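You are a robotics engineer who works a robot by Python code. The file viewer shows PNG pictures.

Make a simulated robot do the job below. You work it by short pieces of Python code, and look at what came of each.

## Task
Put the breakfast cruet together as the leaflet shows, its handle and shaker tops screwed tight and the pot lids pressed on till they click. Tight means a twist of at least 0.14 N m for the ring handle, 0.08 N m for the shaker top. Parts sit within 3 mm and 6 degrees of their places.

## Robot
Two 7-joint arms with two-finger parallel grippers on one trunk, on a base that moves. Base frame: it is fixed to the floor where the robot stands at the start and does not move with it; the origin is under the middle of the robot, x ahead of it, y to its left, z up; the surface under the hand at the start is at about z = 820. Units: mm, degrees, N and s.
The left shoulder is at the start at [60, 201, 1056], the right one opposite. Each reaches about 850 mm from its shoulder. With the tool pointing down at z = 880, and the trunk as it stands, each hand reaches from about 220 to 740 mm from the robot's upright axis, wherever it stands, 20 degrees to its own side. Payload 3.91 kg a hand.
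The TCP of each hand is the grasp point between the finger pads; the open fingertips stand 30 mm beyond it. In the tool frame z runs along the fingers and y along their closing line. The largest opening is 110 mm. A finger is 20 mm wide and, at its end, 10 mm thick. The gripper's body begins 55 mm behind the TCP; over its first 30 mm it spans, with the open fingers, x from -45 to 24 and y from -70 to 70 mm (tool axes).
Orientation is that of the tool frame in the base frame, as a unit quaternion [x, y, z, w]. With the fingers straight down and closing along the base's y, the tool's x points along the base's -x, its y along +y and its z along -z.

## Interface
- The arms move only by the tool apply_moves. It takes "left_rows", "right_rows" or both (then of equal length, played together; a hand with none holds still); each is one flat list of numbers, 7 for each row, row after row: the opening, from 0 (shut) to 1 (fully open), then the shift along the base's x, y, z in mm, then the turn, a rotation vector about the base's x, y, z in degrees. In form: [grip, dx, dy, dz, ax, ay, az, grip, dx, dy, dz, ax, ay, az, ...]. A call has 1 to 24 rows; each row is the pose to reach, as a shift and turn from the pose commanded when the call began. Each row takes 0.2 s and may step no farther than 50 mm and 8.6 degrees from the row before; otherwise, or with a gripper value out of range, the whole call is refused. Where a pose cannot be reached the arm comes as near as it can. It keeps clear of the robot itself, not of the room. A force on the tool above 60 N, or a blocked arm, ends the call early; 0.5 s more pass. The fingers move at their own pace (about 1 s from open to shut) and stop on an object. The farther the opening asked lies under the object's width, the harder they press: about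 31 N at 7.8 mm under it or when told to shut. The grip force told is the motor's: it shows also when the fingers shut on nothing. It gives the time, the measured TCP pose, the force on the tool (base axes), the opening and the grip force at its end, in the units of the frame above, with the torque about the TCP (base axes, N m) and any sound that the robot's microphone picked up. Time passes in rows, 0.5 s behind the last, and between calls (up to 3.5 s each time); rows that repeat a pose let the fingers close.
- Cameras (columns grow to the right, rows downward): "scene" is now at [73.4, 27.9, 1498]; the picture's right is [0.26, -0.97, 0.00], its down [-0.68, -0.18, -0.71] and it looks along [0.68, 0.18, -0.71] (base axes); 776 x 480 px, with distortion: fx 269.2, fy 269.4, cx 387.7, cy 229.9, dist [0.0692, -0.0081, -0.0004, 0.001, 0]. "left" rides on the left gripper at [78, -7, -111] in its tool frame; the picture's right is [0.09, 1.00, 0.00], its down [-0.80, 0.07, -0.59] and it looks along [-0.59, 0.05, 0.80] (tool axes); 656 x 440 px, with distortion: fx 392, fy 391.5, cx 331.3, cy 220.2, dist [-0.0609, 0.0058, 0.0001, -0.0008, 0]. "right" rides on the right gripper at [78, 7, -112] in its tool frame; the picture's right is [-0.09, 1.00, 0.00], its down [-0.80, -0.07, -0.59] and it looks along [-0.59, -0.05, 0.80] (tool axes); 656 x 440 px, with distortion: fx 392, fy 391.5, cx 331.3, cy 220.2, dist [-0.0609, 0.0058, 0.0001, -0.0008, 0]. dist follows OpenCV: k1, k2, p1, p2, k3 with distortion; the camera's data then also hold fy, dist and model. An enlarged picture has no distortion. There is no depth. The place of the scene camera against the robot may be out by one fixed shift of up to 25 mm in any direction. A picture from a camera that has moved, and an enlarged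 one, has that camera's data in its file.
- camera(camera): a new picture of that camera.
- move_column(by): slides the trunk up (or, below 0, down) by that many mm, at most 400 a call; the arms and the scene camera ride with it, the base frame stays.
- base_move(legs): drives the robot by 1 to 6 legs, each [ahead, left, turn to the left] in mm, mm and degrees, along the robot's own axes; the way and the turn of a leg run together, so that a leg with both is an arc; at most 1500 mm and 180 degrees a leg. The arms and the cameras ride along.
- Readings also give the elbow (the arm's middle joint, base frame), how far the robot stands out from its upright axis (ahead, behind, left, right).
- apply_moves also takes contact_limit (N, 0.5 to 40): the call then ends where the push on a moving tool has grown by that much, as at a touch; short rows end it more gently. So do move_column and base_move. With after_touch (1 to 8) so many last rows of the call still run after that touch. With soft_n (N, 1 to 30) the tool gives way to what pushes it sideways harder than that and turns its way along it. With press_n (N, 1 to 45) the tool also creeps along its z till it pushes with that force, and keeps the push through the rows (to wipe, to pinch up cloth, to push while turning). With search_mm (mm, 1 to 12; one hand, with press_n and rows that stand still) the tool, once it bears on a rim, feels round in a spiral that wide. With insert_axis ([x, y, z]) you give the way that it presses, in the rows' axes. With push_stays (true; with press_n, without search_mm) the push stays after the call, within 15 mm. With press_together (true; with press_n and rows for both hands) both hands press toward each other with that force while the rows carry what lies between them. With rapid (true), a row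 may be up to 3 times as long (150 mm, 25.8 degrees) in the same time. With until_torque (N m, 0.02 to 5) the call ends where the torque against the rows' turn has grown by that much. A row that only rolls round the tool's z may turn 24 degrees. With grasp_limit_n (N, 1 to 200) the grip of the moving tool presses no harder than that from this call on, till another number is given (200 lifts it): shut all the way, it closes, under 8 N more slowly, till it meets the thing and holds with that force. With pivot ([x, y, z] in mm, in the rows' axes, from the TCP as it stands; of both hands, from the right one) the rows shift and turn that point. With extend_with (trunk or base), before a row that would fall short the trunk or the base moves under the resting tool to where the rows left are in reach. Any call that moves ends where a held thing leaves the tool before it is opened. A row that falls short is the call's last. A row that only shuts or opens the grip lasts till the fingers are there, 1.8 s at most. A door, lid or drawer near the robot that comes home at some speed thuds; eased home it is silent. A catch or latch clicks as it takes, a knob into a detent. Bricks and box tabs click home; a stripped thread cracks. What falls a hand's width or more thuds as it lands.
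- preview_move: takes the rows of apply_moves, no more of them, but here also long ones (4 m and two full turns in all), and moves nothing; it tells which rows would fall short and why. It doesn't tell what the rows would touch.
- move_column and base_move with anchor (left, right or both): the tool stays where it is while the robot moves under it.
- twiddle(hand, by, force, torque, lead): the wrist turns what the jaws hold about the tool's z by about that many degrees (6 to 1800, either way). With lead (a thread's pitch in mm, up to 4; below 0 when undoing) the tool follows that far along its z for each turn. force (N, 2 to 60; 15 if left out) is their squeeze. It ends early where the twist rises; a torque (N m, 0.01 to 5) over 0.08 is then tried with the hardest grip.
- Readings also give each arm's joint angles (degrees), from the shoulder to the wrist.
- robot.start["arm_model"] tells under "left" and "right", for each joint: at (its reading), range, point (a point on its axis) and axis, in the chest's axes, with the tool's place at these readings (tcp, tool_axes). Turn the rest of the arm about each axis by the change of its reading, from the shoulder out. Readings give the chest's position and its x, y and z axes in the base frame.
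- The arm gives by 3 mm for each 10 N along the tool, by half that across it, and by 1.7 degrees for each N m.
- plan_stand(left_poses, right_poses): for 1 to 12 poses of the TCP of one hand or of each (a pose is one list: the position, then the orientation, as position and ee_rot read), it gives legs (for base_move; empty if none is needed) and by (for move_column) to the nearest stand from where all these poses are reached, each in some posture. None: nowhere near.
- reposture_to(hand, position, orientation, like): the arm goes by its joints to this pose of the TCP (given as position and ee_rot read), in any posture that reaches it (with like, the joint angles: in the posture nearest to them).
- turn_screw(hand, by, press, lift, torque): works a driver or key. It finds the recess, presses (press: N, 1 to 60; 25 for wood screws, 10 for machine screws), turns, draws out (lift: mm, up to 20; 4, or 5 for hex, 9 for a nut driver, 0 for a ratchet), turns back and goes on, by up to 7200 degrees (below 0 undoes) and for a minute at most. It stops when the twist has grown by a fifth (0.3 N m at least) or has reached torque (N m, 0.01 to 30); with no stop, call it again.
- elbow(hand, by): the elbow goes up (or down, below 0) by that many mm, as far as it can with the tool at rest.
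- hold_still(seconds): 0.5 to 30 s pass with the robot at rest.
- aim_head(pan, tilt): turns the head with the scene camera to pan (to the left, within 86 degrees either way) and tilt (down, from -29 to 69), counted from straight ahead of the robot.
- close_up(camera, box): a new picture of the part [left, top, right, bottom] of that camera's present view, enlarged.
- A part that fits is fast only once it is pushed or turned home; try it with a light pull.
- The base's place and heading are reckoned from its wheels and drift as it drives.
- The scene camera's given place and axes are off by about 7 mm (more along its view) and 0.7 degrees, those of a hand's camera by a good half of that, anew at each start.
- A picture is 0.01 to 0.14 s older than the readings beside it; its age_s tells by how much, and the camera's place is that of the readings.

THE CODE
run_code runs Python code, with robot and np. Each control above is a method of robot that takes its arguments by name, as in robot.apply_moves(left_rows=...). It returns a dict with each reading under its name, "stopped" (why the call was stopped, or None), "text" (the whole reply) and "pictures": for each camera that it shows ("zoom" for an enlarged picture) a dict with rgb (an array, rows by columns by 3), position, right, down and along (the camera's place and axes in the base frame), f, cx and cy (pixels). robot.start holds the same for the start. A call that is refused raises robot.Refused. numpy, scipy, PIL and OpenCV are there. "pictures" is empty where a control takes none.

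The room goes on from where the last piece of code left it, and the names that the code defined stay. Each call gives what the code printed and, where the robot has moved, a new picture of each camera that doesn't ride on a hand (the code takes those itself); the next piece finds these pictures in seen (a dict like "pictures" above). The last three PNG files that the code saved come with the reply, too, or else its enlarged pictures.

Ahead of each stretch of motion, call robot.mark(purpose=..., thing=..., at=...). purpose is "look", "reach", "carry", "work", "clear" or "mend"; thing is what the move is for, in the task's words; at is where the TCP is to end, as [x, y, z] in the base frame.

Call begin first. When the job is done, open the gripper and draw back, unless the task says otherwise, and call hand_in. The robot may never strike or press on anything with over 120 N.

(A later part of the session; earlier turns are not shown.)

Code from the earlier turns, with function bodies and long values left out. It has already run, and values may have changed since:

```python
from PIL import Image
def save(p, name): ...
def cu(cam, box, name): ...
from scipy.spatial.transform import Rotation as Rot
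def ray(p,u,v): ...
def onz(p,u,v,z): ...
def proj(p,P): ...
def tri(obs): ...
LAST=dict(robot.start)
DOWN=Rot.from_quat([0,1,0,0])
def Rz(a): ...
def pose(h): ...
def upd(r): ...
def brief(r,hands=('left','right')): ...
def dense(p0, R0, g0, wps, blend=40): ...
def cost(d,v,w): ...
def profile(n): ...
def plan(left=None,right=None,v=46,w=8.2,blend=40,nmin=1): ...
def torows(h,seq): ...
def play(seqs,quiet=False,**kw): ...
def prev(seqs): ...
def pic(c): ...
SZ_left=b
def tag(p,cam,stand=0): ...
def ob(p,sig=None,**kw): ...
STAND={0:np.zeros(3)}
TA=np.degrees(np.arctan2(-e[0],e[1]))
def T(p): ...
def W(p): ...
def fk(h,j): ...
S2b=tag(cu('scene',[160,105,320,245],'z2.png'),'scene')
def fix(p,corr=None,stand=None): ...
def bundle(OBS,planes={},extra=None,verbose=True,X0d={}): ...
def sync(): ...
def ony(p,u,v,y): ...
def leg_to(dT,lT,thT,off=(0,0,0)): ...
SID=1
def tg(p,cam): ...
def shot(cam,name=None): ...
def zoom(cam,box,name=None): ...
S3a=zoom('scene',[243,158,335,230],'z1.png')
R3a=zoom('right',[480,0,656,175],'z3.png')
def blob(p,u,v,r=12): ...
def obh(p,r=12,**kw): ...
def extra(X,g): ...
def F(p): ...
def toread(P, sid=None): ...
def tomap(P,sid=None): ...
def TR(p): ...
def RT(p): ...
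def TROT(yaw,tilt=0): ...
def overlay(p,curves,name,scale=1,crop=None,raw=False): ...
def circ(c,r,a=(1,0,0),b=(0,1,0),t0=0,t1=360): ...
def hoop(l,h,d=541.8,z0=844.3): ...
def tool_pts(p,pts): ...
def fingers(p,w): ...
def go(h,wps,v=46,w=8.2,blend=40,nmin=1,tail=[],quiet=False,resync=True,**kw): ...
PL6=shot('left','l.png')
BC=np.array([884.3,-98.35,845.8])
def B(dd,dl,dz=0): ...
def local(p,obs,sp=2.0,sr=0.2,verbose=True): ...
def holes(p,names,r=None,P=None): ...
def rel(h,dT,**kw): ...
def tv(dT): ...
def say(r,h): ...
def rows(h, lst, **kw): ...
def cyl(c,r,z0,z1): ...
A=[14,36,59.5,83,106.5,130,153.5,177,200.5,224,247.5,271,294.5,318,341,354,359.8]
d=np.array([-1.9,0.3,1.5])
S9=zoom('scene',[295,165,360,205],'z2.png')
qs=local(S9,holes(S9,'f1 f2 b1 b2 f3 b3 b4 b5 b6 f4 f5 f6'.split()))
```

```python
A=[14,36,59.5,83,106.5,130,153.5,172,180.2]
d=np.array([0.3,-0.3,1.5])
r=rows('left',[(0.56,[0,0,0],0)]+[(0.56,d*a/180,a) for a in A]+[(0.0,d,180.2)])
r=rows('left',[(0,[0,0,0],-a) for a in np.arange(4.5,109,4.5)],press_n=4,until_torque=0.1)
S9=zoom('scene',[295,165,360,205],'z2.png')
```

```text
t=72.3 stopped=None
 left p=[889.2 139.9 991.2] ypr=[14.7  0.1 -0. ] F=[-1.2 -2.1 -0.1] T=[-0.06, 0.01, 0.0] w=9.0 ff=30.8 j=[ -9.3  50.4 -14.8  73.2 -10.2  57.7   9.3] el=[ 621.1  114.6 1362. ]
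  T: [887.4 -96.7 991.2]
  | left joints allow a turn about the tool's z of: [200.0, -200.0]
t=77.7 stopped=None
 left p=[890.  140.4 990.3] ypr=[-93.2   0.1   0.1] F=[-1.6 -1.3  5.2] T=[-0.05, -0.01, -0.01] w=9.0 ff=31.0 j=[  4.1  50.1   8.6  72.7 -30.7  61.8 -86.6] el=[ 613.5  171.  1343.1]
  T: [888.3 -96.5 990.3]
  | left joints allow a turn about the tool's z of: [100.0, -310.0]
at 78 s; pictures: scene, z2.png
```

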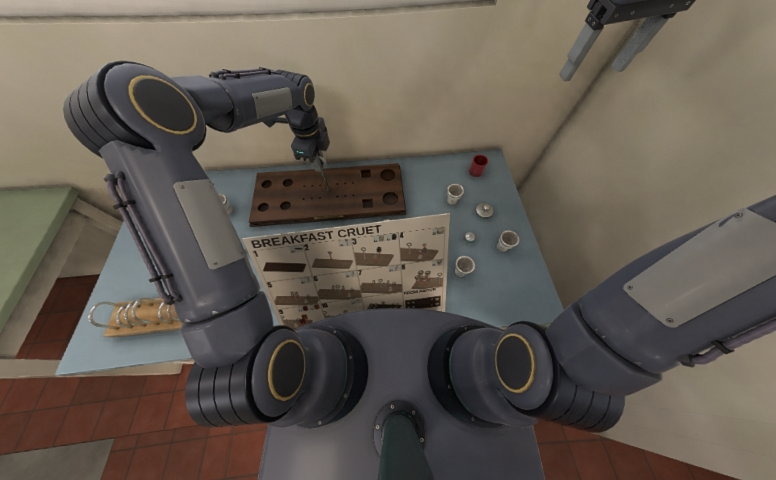

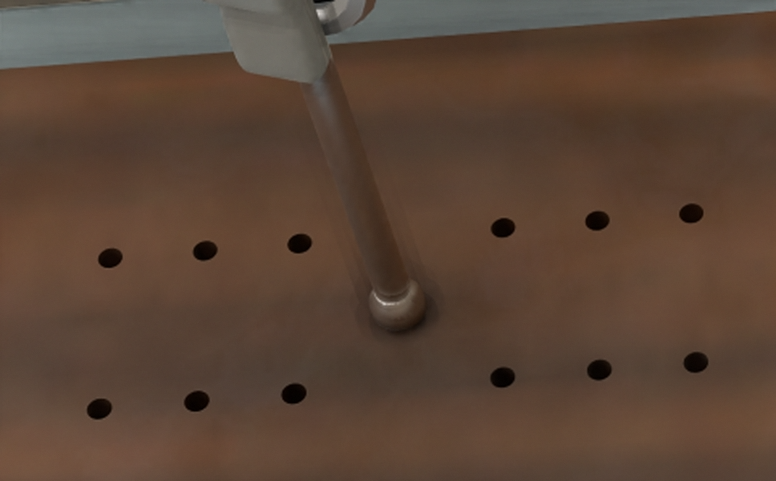

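```python
r=rows('left',[(0,[-0.3,-0.2,0],-a) for a in np.arange(4.5,73,4.5)],press_n=4,until_torque=0.1)
S9=zoom('scene',[295,165,360,205],'z2.png')
qs=local(S9,holes(S9,'f1 f2 b1 b2 f3 b3 b4 b5 b6 f4 f5 f6'.split()))
overlay(qs,cyl(BC,7,845.8,850.8),'z1.png',6,(340,250,450,350),raw=True)
```

```text
t=81.2 stopped=None
 left p=[890.1 140.1 990. ] ypr=[-165.3   -0.1   -0.1] F=[ 3.2 -2.1  3.3] T=[-0.06, 0.03, 0.02] w=9.0 ff=31.0 j=[  11.8   51.5   22.3   73.2  -41.8   65.3 -152.5] el=[ 612.2  201.6 1324.6]
  T: [888.3 -96.8 990. ]
  | left joints allow a turn about the tool's z of: [20.0, -360.0]
local scene dpos [-0.2 -0.5 -0.1] drot [-0.06, -0.07, 0.17] rms px 0.35 raw offset on plane [-0.1 -0.2  0. ]
at 81 s; pictures: scene, z2.png, z1.png
```

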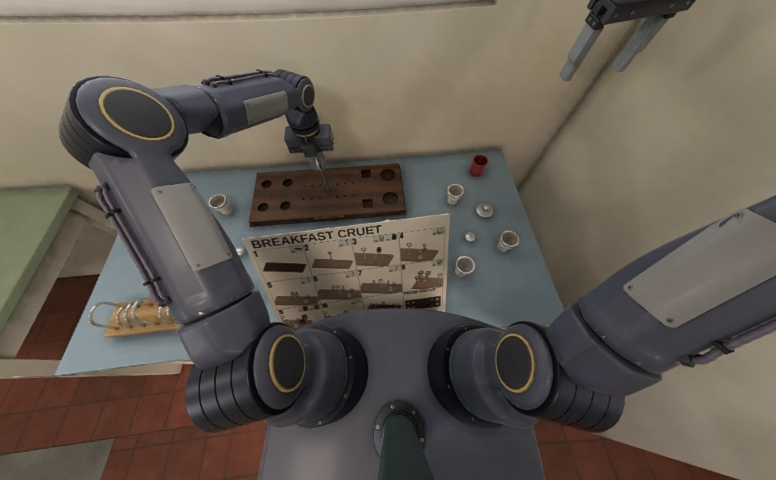

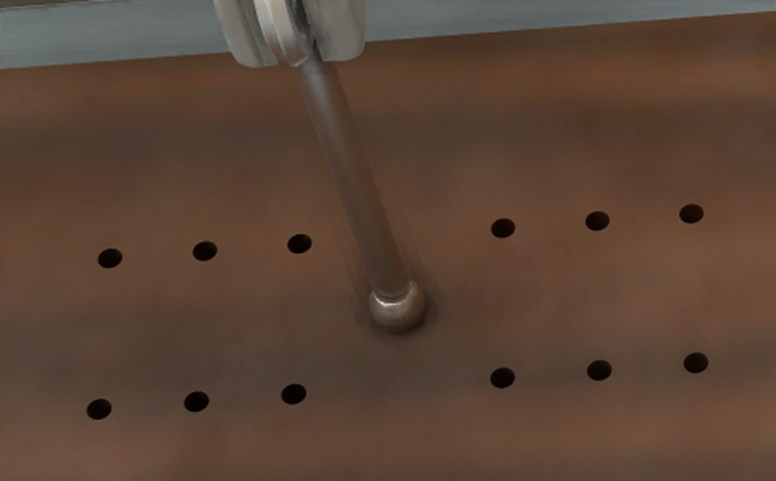

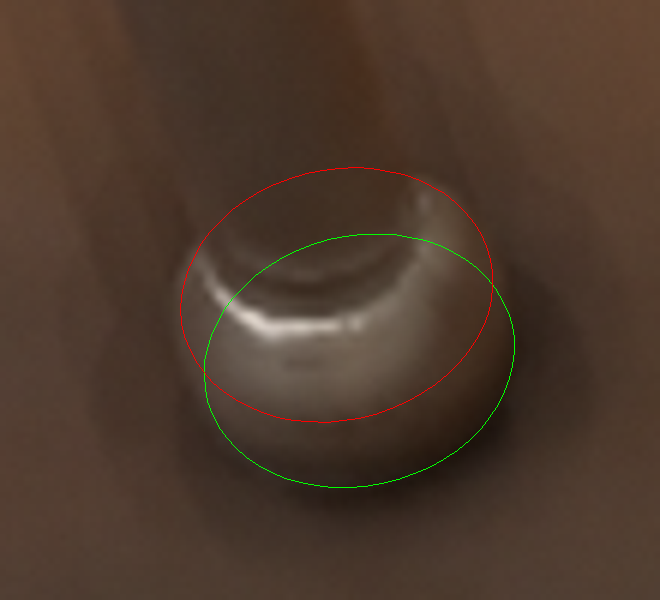

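```python
A=[14,36,59.5,83,106.5,130,153.5,177,200.5,224,247.5,271,294.5,318,341,354,360]
d=np.array([0.0,0.3,2.0])
r=rows('left',[(0.56,[0,0,0],0)]+[(0.56,d*a/360,a) for a in A]+[(0.0,d,360)])
r=rows('left',[(0,[0,0,0],-a) for a in np.arange(6,145,6)],press_n=4,until_torque=0.1)
S9=zoom('scene',[295,165,360,205],'z2.png')
```

```text
t=87.6 stopped=None
 left p=[890.2 139.9 990.1] ypr=[-165.1    0.     0.1] F=[-0.2  0.1 -0.4] T=[-0.01, -0.07, 0.03] w=9.0 ff=30.8 j=[-28.8  61.8 -54.6  73.   29.8  61.3 165.2] el=[ 648.1    3.9 1343.7]
  T: [888.3 -97.  990.1]
  | left joints allow a turn about the tool's z of: [360.0, -20.0]
t=92.8 stopped=None
 left p=[889.  139.1 988.6] ypr=[50.8 -0.1  0. ] F=[-2.2  0.2  4.2] T=[-0.01, -0.03, 0.05] w=9.0 ff=31.0 j=[-13.4  51.6 -22.2  73.1  -3.4  57.1  41.3] el=[ 626.8   93.7 1363.3]
  T: [887.  -97.5 988.6]
  | left joints allow a turn about the tool's z of: [240.0, -160.0]
at 93 s; pictures: scene, z2.png
```

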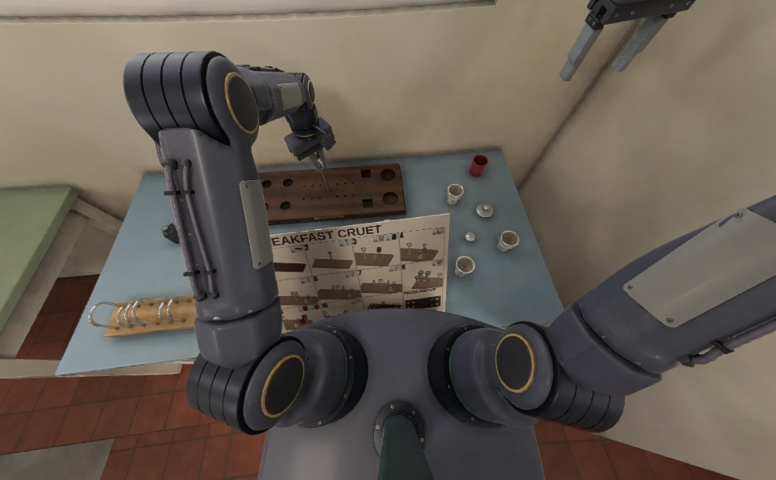

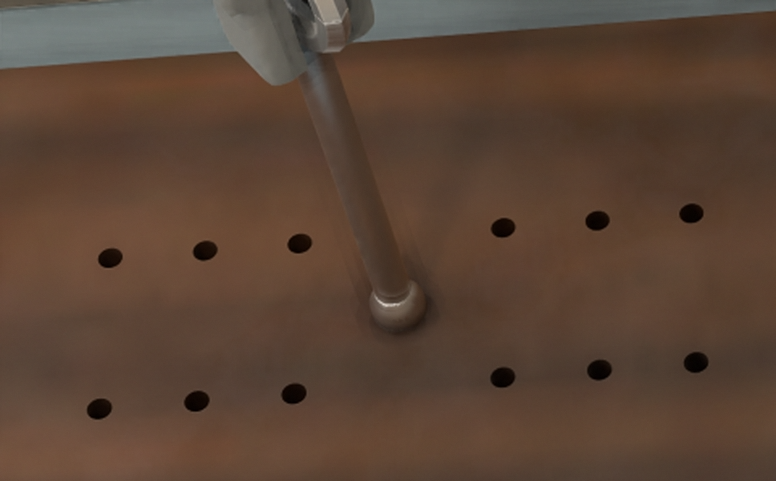

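```python
r=rows('left',[(0,[0,0,0],-a) for a in np.arange(6,145,6)],press_n=4,until_torque=0.1)
S9=zoom('scene',[295,165,360,205],'z2.png')
```

```text
t=95.3 stopped=stopped in row 10 (left hand): the torque grew by the amount asked; the commanded pose is now the measured one
 left p=[889.  139.3 988.4] ypr=[-1.5 -0.   0.1] F=[ 0.2 -0.1 -0.3] T=[0.02, 0.05, -0.08] w=9.0 ff=30.2 j=[ -6.7  50.  -10.3  73.1 -14.5  58.   -4.3] el=[ 621.9  126.5 1362.7]
  T: [887.  -97.3 988.4]
  | left joints allow a turn about the tool's z of: [190.0, -210.0]
  | stopped in row 10 (left hand): the torque grew by the amount asked; the commanded pose is now the measured one
at 95 s; pictures: scene, z2.png
```

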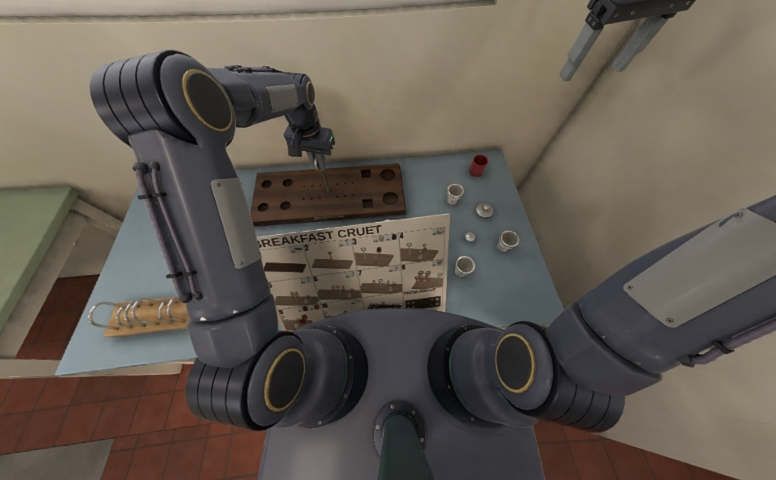

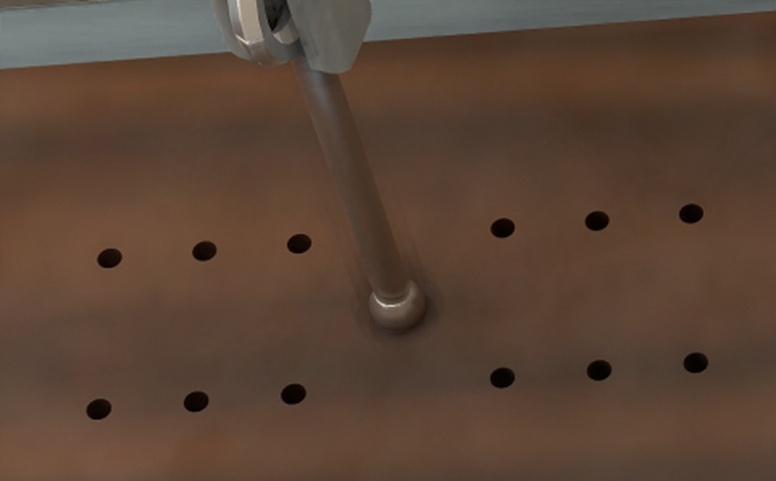

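```python
r=rows('left',[(0,[0,0,0],-a) for a in [0.7,1.4,2.1,2.8,3.5,3.5,3.5,3.5]],until_torque=0.28)
```

```text
t=97.4 stopped=None
 left p=[889.1 139.5 988.4] ypr=[-4.5 -0.1 -0. ] F=[-1.2 -2.2  0.3] T=[-0.04, -0.01, 0.16] w=9.0 ff=30.8 j=[ -6.3  50.   -9.6  73.1 -15.   58.1  -7. ] el=[ 621.9  127.3 1360.1]
  T: [887.2 -97.1 988.4]
  | left joints allow a turn about the tool's z of: [180.0, -220.0]
at 97 s; pictures: scene
```

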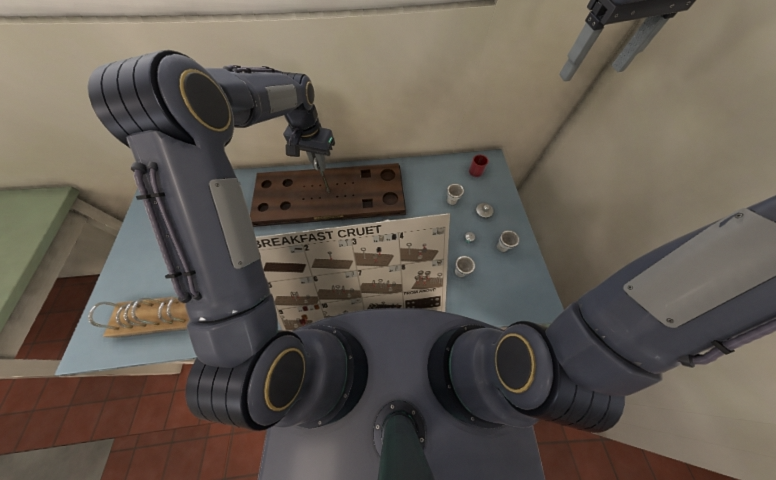

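```python
r=rows('left',[(0,[0,0,0],-a) for a in [0.7,1.4,2.0,2.0,2.0,2.0,2.0]],until_torque=0.12)
```

```text
t=98.9 stopped=None
 left p=[889.1 139.5 988.4] ypr=[-6.3  0.2  0.1] F=[-0.6 -2.7  0.2] T=[-0.02, -0.06, 0.17] w=9.0 ff=30.5 j=[ -6.   50.   -9.1  73.  -15.3  58.2  -8.6] el=[ 618.5  127.7 1360.8]
  T: [887.2 -97.1 988.4]
  | left joints allow a turn about the tool's z of: [180.0, -220.0]
at 99 s; pictures: scene
```

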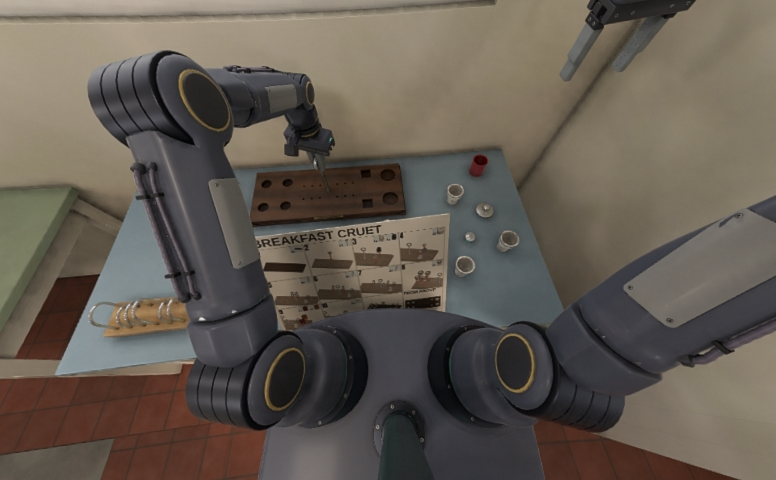

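```python
S10=zoom('scene',[243,158,412,230],'z1.png')
hs=holes(S10,'f1 f2 b1 b2 f3 b3 b4 b5 b6 f4 f5 f6'.split())
def boardfit(q,hs):
    A=np.array([h[0][:2] for h in hs]); Bq=np.array([T(onz(q,*h[1],h[0][2]))[:2] for h in hs])
    a=A-A.mean(0); b=Bq-Bq.mean(0); th=np.arctan2((a[:,0]*b[:,1]-a[:,1]*b[:,0]).sum(),(a*b).sum())
    print('shift',Bq.mean(0)-A.mean(0),'turn %.2f'%np.degrees(th))
boardfit(F(S10),hs); boardfit(F(S9),holes(S9,'f1 f2 b1 b2 f3 b3 b4 b5 b6 f4 f5 f6'.split())); boardfit(F(S3a),holes(S3a,'f1 f2 b1 b2 f3 b3 b4 b5 f4 f5'.split()))
PL11=shot('left','l.png')
print(LAST['text'])
```

```text
shift [0.2 0.2] turn -0.27
shift [-0.1  0. ] turn -0.25
shift [0.2 0.4] turn -0.25
time: 98.9
left_position: [889.1, 139.5, 988.4]
left_ee_rot: [0.055, 0.998, 0.001, -0.002]
left_contact_force: [-0.6, -2.7, 0.2]
left_mean force: [-1.11, -1.78, 0.0]
left_wrist_torque: [-0.02, -0.06, 0.17]
left_width: 9.0
left_finger_force: 30.5
left_joint angles: [-6.0, 50.0, -9.1, 73.0, -15.3, 58.2, -8.6]
left_elbow: [618.5, 127.7, 1360.8]
right_position: [905.6, -398.1, 1300.3]
right_ee_rot: [-0.182, 0.983, 0.001, 0.002]
right_contact_force: [0.5, 0.2, -0.2]
right_mean force: [0.09, -0.34, -0.14]
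right_wrist_torque: [0.01, -0.02, -0.01]
right_width: 77.1
right_finger_force: 0.0
right_joint angles: [11.1, 23.8, 22.2, 54.5, -29.5, 104.4, -8.0]
right_elbow: [609.7, -463.3, 1429.7]
left joints allow a turn about the tool's z of: [180.0, -220.0]
trunk travel left (down, up): [-590.0, 0.0]
robot x, y, heading: [355.7, -177.6, 10.7]
stands out: [631.0, 287.0, 309.0, 404.0]
chest position: [359.0, -175.0, 1146.1]
chest axes: [[0.9829, 0.1841, -0.0023], [-0.1841, 0.9829, 0.0005], [0.0024, -0.0001, 1.0]]
head pan, tilt: [-0.1, 61.9]
at 99 s; pictures: z1.png, l.png
```

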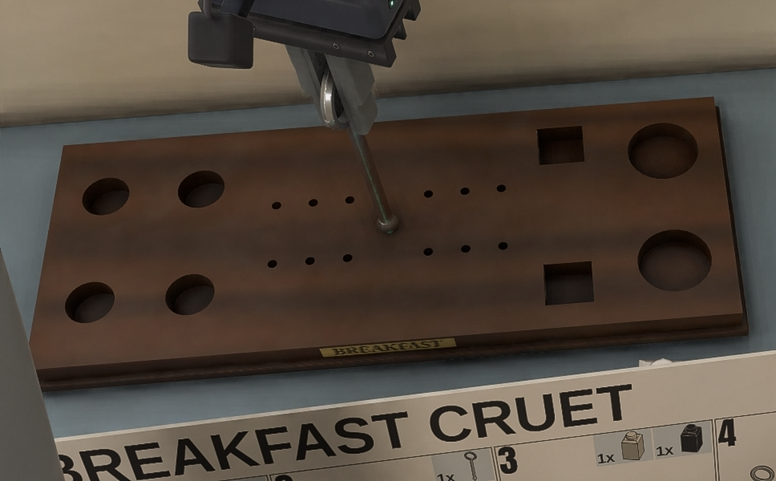

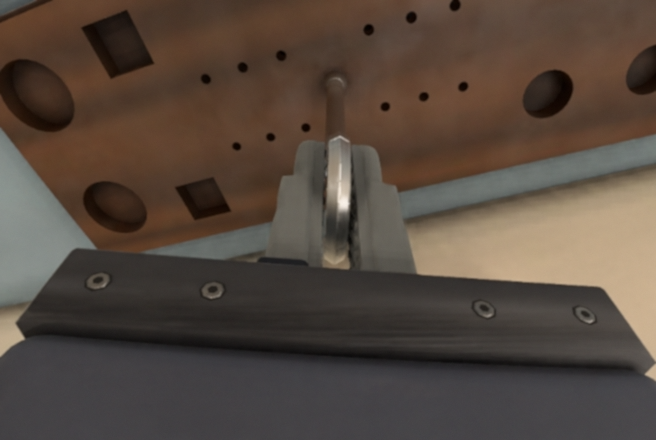

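```python
r=rows('left',[(0,[0,0,0],-a) for a in [1,2,3,4,5,6]],until_torque=0.12)
```

```text
t=101.3 stopped=None
 left p=[889.1 139.4 988.4] ypr=[-12.3   0.1   0. ] F=[-0.7  0.2 -0.3] T=[-0.02, -0.06, 0.21] w=9.1 ff=31.2 j=[ -5.4  49.9  -7.8  73.1 -16.6  58.4 -13.8] el=[ 621.3  130.2 1358.4]
  T: [887.1 -97.2 988.4]
  | left joints allow a turn about the tool's z of: [180.0, -230.0]
at 101 s; pictures: scene
```

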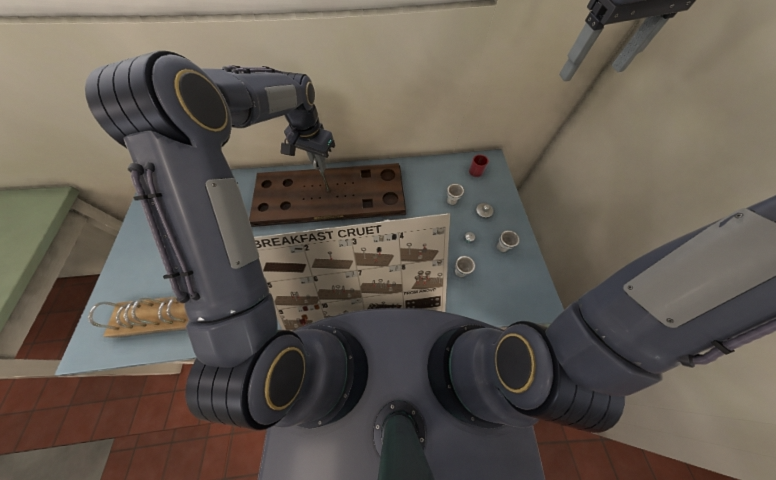

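```python
robot.mark(purpose='mend',thing='ring handle',at=[float(v) for v in np.array(LAST['left_position'])+[0,0,8]])
def yawT(h): return ((Rot.from_quat(LAST[h+'_ee_rot'])*DOWN.inv()).as_euler('zyx',degrees=True)[0]-TA+STAND[SID][2]+180)%360-180
def sweep(total,step=23.5):
    n=1
    while True:
        w=np.ones(n); 
        if n>=3: w[0]=0.55; w[-1]=0.5
        if w.sum()*step>=abs(total): break
        n+=1
    return np.cumsum(w)/w.sum()*total
y=yawT('left'); tot=179.5-y; print(y,tot)
A=np.concatenate([[4,12],12+sweep(tot-12)])
r=rows('left',[(0,[0,0,1.05*a/360+0.3],a) for a in A])
def regrip(h,back,dz=0,gopen=0.56,d=(0,0)):
    dd=np.array([d[0],d[1],dz],float)
    return rows(h,[(gopen,[0,0,0],0)]+[(gopen,dd*a/back,a) for a in sweep(back)]+[(0.0,dd,back)])
r=regrip('left',-360)
r=rows('left',[(0,[0,0,1.05*a/360],a) for a in sweep(360)])
S9=zoom('scene',[295,165,360,205],'z2.png')
```

```text
-27.545689096300038 207.04568909630004
t=104.1 stopped=None
 left p=[889.  139.2 989.1] ypr=[-165.5    0.1   -0. ] F=[-1.9  3.4  0. ] T=[-0.01, -0.03, -0.02] w=9.0 ff=31.1 j=[-28.4  61.3 -53.6  73.1  28.8  61.1 165.3] el=[ 642.9    6.5 1346. ]
  T: [887.  -97.4 989.1]
  | left joints allow a turn about the tool's z of: [360.0, -20.0]
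t=109.8 stopped=None
 left p=[889.  138.5 990.8] ypr=[-166.     0.5   -0.1] F=[0.1 1.  0.2] T=[0.01, 0.0, -0.03] w=8.9 ff=30.3 j=[  12.4   51.9   23.8   72.6  -42.7   66.7 -152.8] el=[ 611.   205.5 1322.7]
  T: [886.8 -98.  990.8]
  | left joints allow a turn about the tool's z of: [20.0, -360.0]
t=113.6 stopped=None
 left p=[889.2 138.9 991.5] ypr=[-165.6   -0.    -0.1] F=[2.5 2.2 1.2] T=[-0.02, 0.09, -0.06] w=8.9 ff=31.2 j=[-28.4  60.8 -53.3  73.2  28.4  61.1 165.4] el=[ 646.9   10.3 1346.5]
  T: [887.1 -97.7 991.5]
  | left joints allow a turn about the tool's z of: [360.0, -20.0]
at 114 s; pictures: scene, z2.png
```

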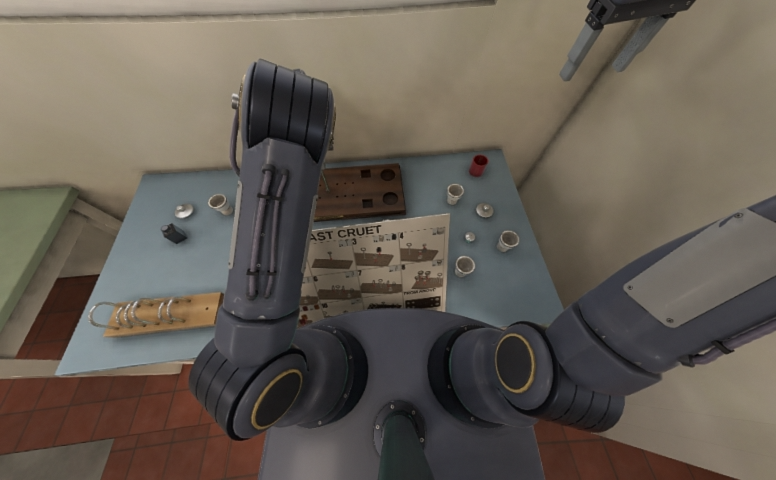

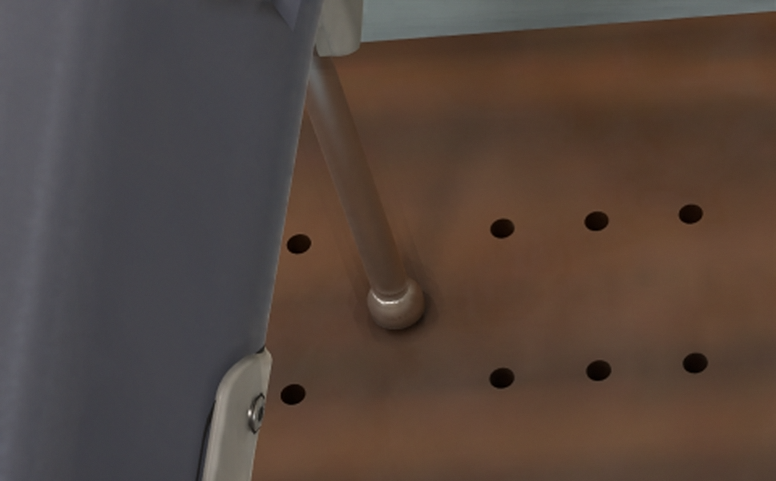

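```python
for k in range(2):
    r=regrip('left',-360,dz=-0.5,d=(0,0.2))
    if r['stopped']: break
    r=rows('left',[(0,[0,0,1.05*a/360],a) for a in sweep(360)])
    if r['stopped']: break
S9=zoom('scene',[295,165,360,205],'z2.png')
```

```text
t=119.6 stopped=None
 left p=[886.5 139.  990.8] ypr=[-165.9    0.3    0.2] F=[-0.3  0.3 -0.2] T=[0.0, -0.01, 0.03] w=9.0 ff=31.4 j=[  12.6   51.5   24.    73.5  -43.    66.1 -152.3] el=[ 608.5  206.4 1325.1]
  T: [884.5 -96.9 990.8]
  | left joints allow a turn about the tool's z of: [20.0, -360.0]
t=123.4 stopped=None
 left p=[888.1 139.1 991.9] ypr=[-165.5    0.2   -0.3] F=[-3.6  0.2  0.2] T=[-0.04, 0.18, -0.01] w=9.0 ff=30.3 j=[-28.2  60.8 -53.1  73.1  28.1  61.4 165.7] el=[ 645.3    9.6 1350.6]
  T: [886.1 -97.2 991.9]
  | left joints allow a turn about the tool's z of: [360.0, -20.0]
t=129.3 stopped=None
 left p=[889.  139.7 991.7] ypr=[-165.9   -0.1    0. ] F=[0.4 0.5 0.2] T=[0.04, -0.03, 0.01] w=9.0 ff=31.0 j=[  12.7   51.6   24.2   73.1  -43.    66.2 -152.5] el=[ 608.4  208.5 1324.7]
  T: [887.1 -96.9 991.7]
  | left joints allow a turn about the tool's z of: [20.0, -360.0]
t=133.1 stopped=None
 left p=[889.7 139.4 993.5] ypr=[-165.4   -0.1    0.1] F=[ 2.2  1.4 -0.5] T=[0.09, -0.15, -0.02] w=9.0 ff=31.0 j=[-28.4  60.7 -53.2  73.1  28.1  61.1 165.9] el=[ 645.8    6.3 1352.3]
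  T: [887.7 -97.4 993.5]
  | left joints allow a turn about the tool's z of: [360.0, -20.0]
at 133 s; pictures: scene, z2.png
```

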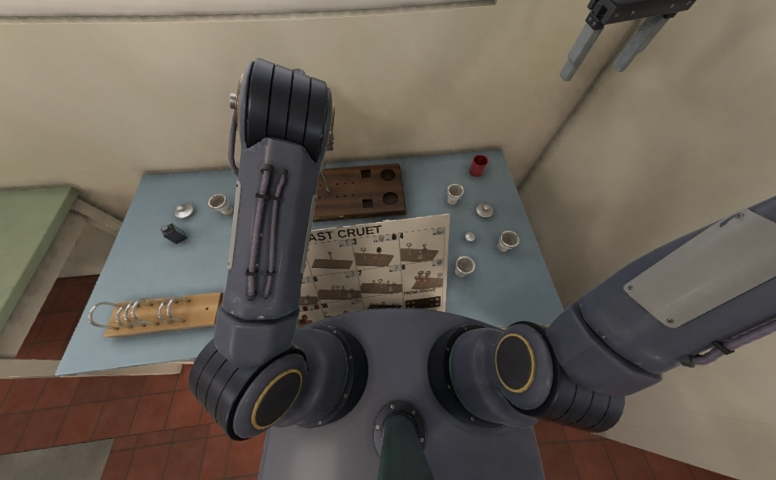

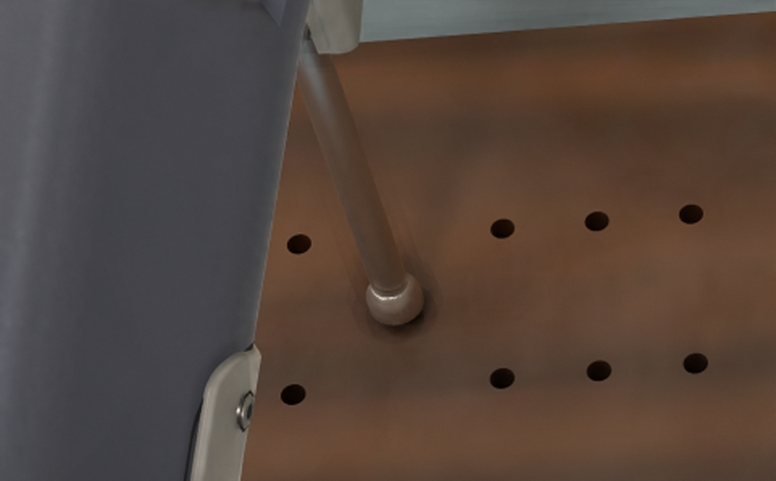

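```python
r=regrip('left',-360,dz=-0.5,d=(-0.3,0.2))
y=yawT('left'); y=y if y<0 else y-360; tot=92.0-y; print(y,tot)
r=rows('left',[(0,[0,0,1.5*a/tot],a) for a in sweep(tot)])
r=rows('left',[(0,[0,0,z],0) for z in (1.5,3,4.5)],contact_limit=4)
print(yawT('left'))
S9=zoom('scene',[295,165,360,205],'z2.png')
```

```text
t=139.2 stopped=None
 left p=[888.3 139.3 992. ] ypr=[-166.     0.4    0.1] F=[-0.6  0.7  0.4] T=[-0.02, -0.01, -0.01] w=9.0 ff=31.5 j=[  12.6   51.6   24.    73.3  -43.1   66.4 -152.2] el=[ 608.4  205.8 1324.7]
  T: [886.3 -97.1 992. ]
  | left joints allow a turn about the tool's z of: [20.0, -360.0]
-181.23540857428372 273.2354085742837
t=142.3 stopped=None
 left p=[887.2 138.4 993.5] ypr=[107.7  -0.1  -0.1] F=[-0.1 -0.6 -0.9] T=[-0.03, -0.06, 0.0] w=9.0 ff=31.1 j=[-19.9  53.6 -34.2  73.4   8.3  57.5  90.8] el=[ 633.8   64.6 1366.3]
  T: [885.  -97.7 993.5]
  | left joints allow a turn about the tool's z of: [300.0, -110.0]
t=143.2 stopped=None
 left p=[888.3 138.7 996.3] ypr=[107.4  -0.1   0.1] F=[-1.  -0.7 -1.2] T=[0.0, 0.03, -0.02] w=9.0 ff=31.6 j=[-20.1  53.4 -34.3  73.3   8.   58.   90.9] el=[ 630.5   63.6 1369.6]
  T: [886.2 -97.7 996.3]
  | left joints allow a turn about the tool's z of: [300.0, -110.0]
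92.1484514026655
at 143 s; pictures: scene, z2.png
```

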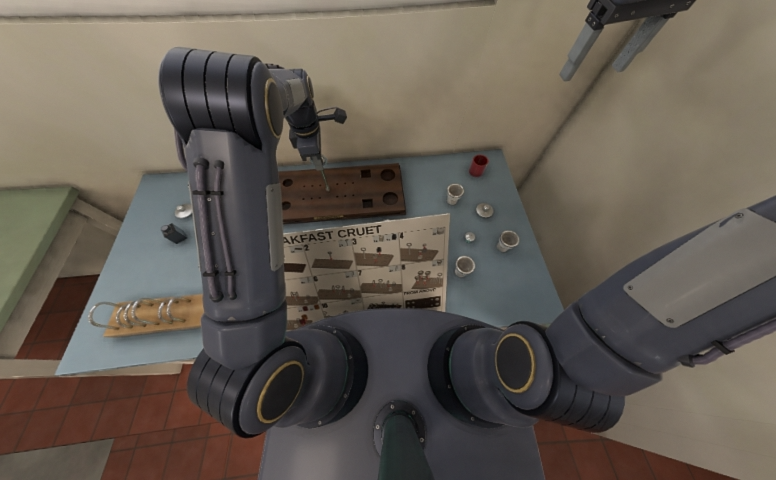

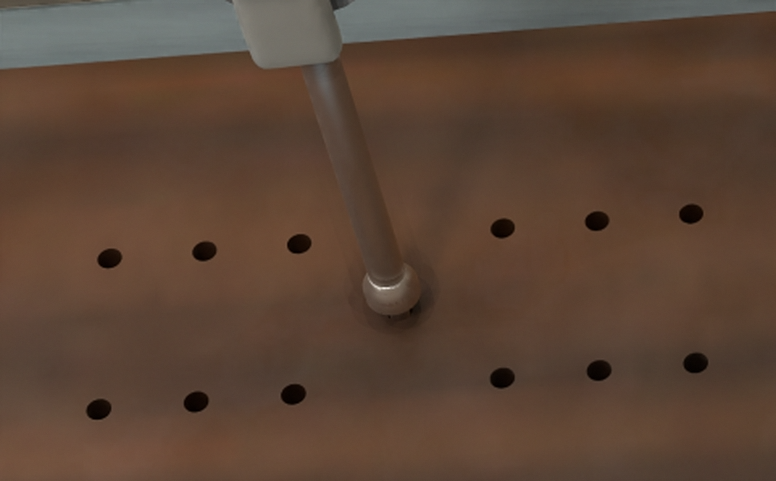

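```python
r=rows('left',[(0,[0,0,-z],0) for z in (1.5,3,4.2,5.4,6.6)],contact_limit=3)
print(yawT('left'))
S9=zoom('scene',[295,165,360,205],'z2.png')
```

```text
t=144.9 stopped=stopped in row 5 (left hand): the force on the tool changed by as much as was asked; the commanded pose now lies on the row's line, as far along as the tool got
 left p=[889.3 139.8 992. ] ypr=[107.6  -0.1   0.1] F=[-0.8  0.8 -1. ] T=[0.03, 0.02, 0.04] w=9.0 ff=30.5 j=[-19.7  53.9 -34.1  73.2   8.2  57.5  90.7] el=[ 631.6   60.5 1364.3]
  T: [887.4 -96.9 992. ]
  | left joints allow a turn about the tool's z of: [300.0, -110.0]
  | stopped in row 5 (left hand): the force on the tool changed by as much as was asked; the commanded pose now lies on the row's line, as far along as the tool got
92.30859993963259
at 145 s; pictures: scene, z2.png
```

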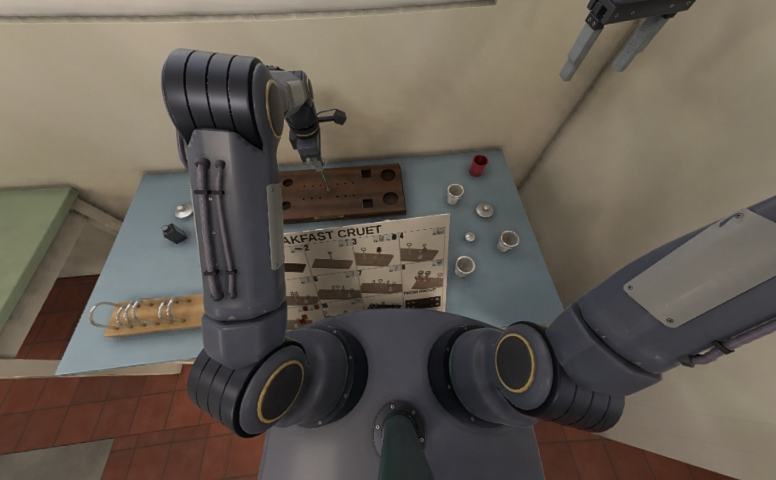

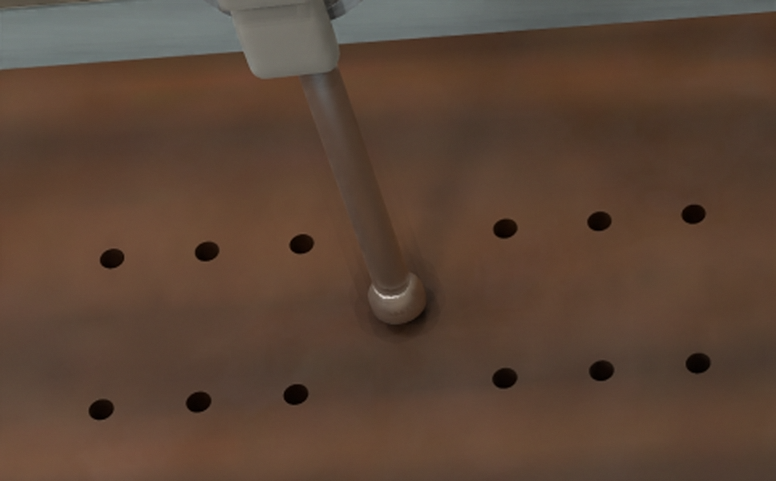

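```python
robot.mark(purpose='work',thing='ring handle',at=[float(v) for v in np.array(LAST['left_position'])-[0,0,4]])
Sa=S9
r=rows('left',[(0,[-0.5,-0.2,0],-a) for a in sweep(272.3,18)],press_n=4,until_torque=0.12)
S9=zoom('scene',[295,165,360,205])
ims=[]
for s in (Sa,S9):
    qs=local(s,holes(s,'f1 f2 b1 b2 f3 b3 b4 b5 b6 f4 f5 f6'.split()))
    ims.append(overlay(qs,cyl(BC,7,845.8,850.8),None,4,(340,250,450,350),raw=True))
def cat(ims,name):
    w=sum(i.width for i in ims); o=Image.new('RGB',(w,max(i.height for i in ims))); x=0
    for i in ims: o.paste(i,(x,0)); x+=i.width
    o.save(name)
cat(ims,'z1.png')
```

```text
t=148.9 stopped=None
 left p=[887.8 138.5 990.8] ypr=[-165.1    0.3   -0.2] F=[-3.1 -1.2  3.3] T=[-0.03, 0.17, -0.01] w=9.0 ff=31.2 j=[  12.6   51.8   24.    73.   -42.8   66.4 -151.6] el=[ 609.9  203.2 1322.5]
  T: [885.6 -97.7 990.8]
  | left joints allow a turn about the tool's z of: [20.0, -360.0]
local scene dpos [-0.  -0.3 -0.1] drot [-0.05, -0.07, 0.18] rms px 0.34 raw offset on plane [-0.3 -0.5 -0. ]
local scene dpos [-0.1 -0.3 -0.1] drot [-0.05, -0.06, 0.17] rms px 0.34 raw offset on plane [-0.2 -0.5 -0. ]
at 149 s; pictures: scene, z1.png
```

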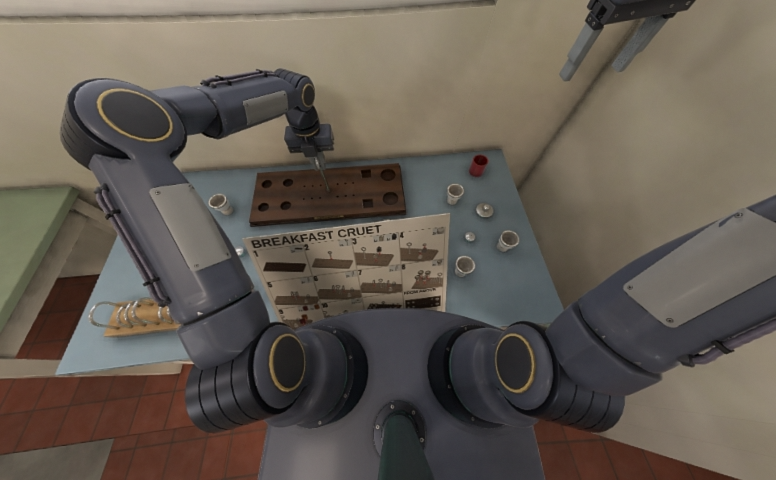

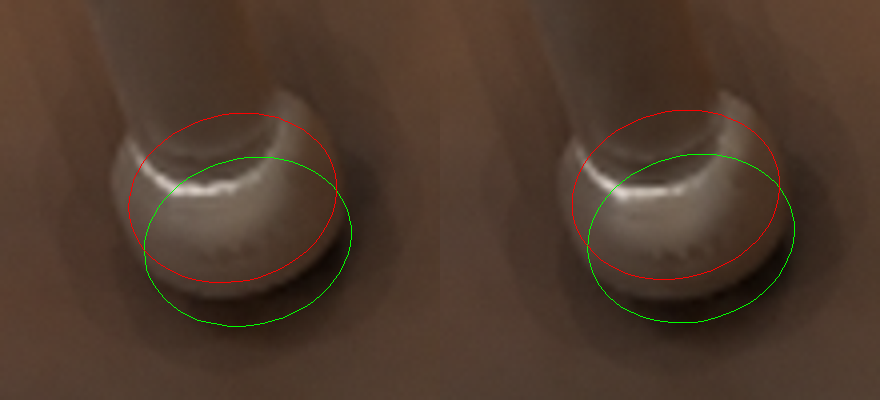

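```python
for k in range(3):
    r=regrip('left',360,dz=0.8,d=(0.4 if k==0 else 0,0.2))
    if r['stopped']: break
    r=rows('left',[(0,[0,0,0],-a) for a in sweep(360,20 if k<2 else 17)],press_n=3,until_torque=0.12)
    if r['stopped']: break
print(yawT('left'))
S9=zoom('scene',[295,165,360,205],'z2.png')
```

```text
t=155.1 stopped=None
 left p=[887.4 138.5 991.3] ypr=[-164.7    0.2   -0.1] F=[ 0.2 -3.1 -0.4] T=[0.03, 0.06, -0.01] w=9.0 ff=30.9 j=[-28.2  61.1 -53.3  73.   28.5  61.3 166.2] el=[ 648.1    7.  1345.9]
  T: [885.3 -97.6 991.3]
  | left joints allow a turn about the tool's z of: [360.0, -20.0]
t=159.3 stopped=None
 left p=[888.9 139.  989.6] ypr=[-164.8    0.1   -0. ] F=[-1.3 -1.4  3.7] T=[-0.04, 0.03, 0.01] w=9.0 ff=30.9 j=[  12.6   52.    24.    72.9  -43.1   66.3 -151.5] el=[ 610.5  205.7 1323.2]
  T: [886.8 -97.5 989.6]
  | left joints allow a turn about the tool's z of: [20.0, -360.0]
t=166.2 stopped=None
 left p=[889.2 139.1 989.8] ypr=[-164.5    0.3   -0. ] F=[ 1.  -3.4  1.2] T=[0.0, 0.03, -0.01] w=9.0 ff=31.3 j=[-28.1  61.3 -53.2  72.8  28.5  61.4 166.4] el=[ 648.4    6.5 1349.6]
  T: [887.2 -97.5 989.8]
  | left joints allow a turn about the tool's z of: [360.0, -20.0]
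t=170.5 stopped=None
 left p=[889.7 138.6 988.4] ypr=[-164.8    0.2   -0.1] F=[ 0.1 -4.9  2.2] T=[0.07, 0.0, 0.03] w=9.0 ff=30.7 j=[  12.8   52.1   24.2   72.9  -43.1   66.2 -151.7] el=[ 610.6  205.5 1320.3]
  T: [887.5 -98.1 988.4]
  | left joints allow a turn about the tool's z of: [20.0, -360.0]
t=176.8 stopped=None
 left p=[890.  138.7 988. ] ypr=[-164.7    0.2   -0.1] F=[ 1.7 -3.6 -0.3] T=[0.02, 0.0, -0.02] w=9.0 ff=30.3 j=[-27.9  61.3 -53.   73.   28.5  61.  166.3] el=[ 649.6    7.  1344.9]
  T: [887.8 -98.1 988. ]
  | left joints allow a turn about the tool's z of: [360.0, -20.0]
t=181.9 stopped=None
 left p=[890.3 138.8 987.7] ypr=[-164.8    0.2   -0.1] F=[ 3.8 -3.7  4. ] T=[0.02, 0.04, 0.02] w=9.0 ff=31.1 j=[  12.9   52.2   24.2   73.1  -43.3   66.  -151.4] el=[ 610.4  206.1 1321.5]
  T: [888.1 -98.1 987.7]
  | left joints allow a turn about the tool's z of: [20.0, -360.0]
179.9167190900431
at 182 s; pictures: scene, z2.png
```

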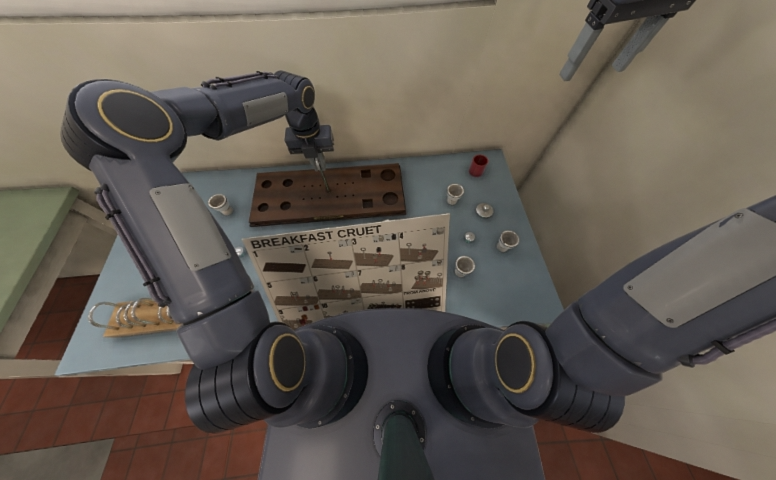

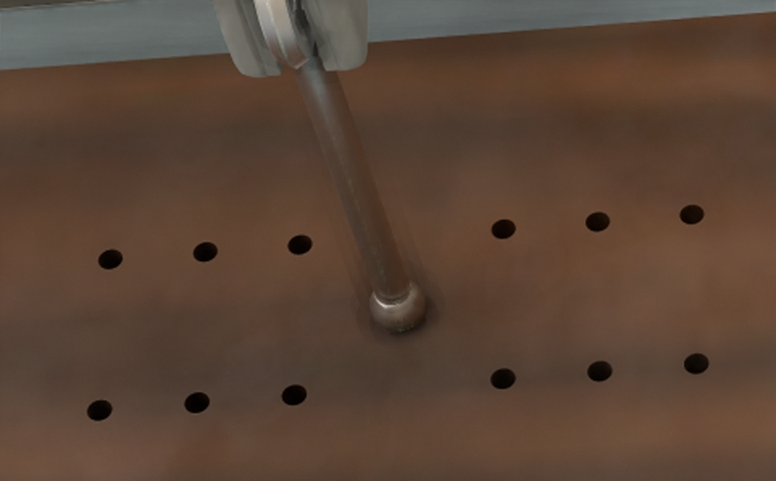

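```python
r=regrip('left',180,dz=0.8,d=(-0.3,-0.3))
y=yawT('left'); print(y)
A=np.array([8,20,32,44,54,62,68,73,77,80,82.5,84.5,86.5,88,89,90,90,90])+y*np.linspace(0,1,18).clip(0,0.8)/0.8
r=rows('left',[(0,[0,0,0],-a) for a in A],until_torque=0.28)
print(yawT('left'))
PL11=shot('left','l.png')
```

```text
t=186.9 stopped=None
 left p=[889.7 138.9 986.1] ypr=[15.4  0.2 -0. ] F=[ 0.9 -2.3  0.3] T=[-0.06, -0.05, 0.03] w=9.0 ff=31.4 j=[ -8.2  50.6 -13.2  73.2 -11.8  57.4  11. ] el=[ 626.   119.1 1361.3]
  T: [887.6 -97.8 986.1]
  | left joints allow a turn about the tool's z of: [210.0, -200.0]
0.14368628636120206
t=192.2 stopped=None
 left p=[888.6 140.6 986.7] ypr=[-74.6  -0.2  -0.3] F=[ 3.6 -3.6  0.9] T=[0.0, 0.03, 0.24] w=9.1 ff=30.6 j=[  3.2  49.9   6.5  73.6 -28.8  60.2 -68.9] el=[ 611.3  170.8 1345.6]
  T: [887.  -95.9 986.7]
  | left joints allow a turn about the tool's z of: [110.0, -290.0]
-89.89216780899774
at 192 s; pictures: scene, l.png
```

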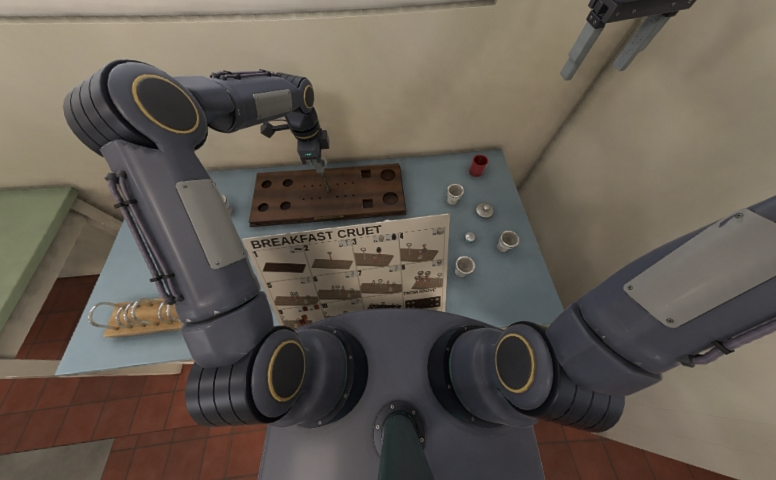

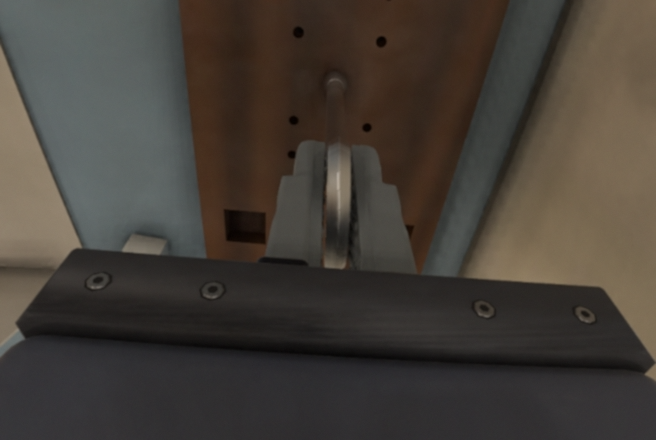

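```python
def crop(p,box,s,gain=1.0):
    im=Image.fromarray(p['rgb']).crop(box); im=im.resize((int(im.width*s),int(im.height*s)),Image.BICUBIC)
    return im.point(lambda v:min(255,int(255*(v/255)**(1/gain))))
cat([crop(SZ_left,(70,190,200,340),4,1.8),crop(S2b,(250,120,360,220),5,1.8)],'z1.png')
cat([crop(PL6,(556,105,656,200),6,1.2),crop(R3a,(380,0,530,60),4,1.0)],'z2.png')
```

```text
at 192 s; pictures: z1.png, z2.png
```

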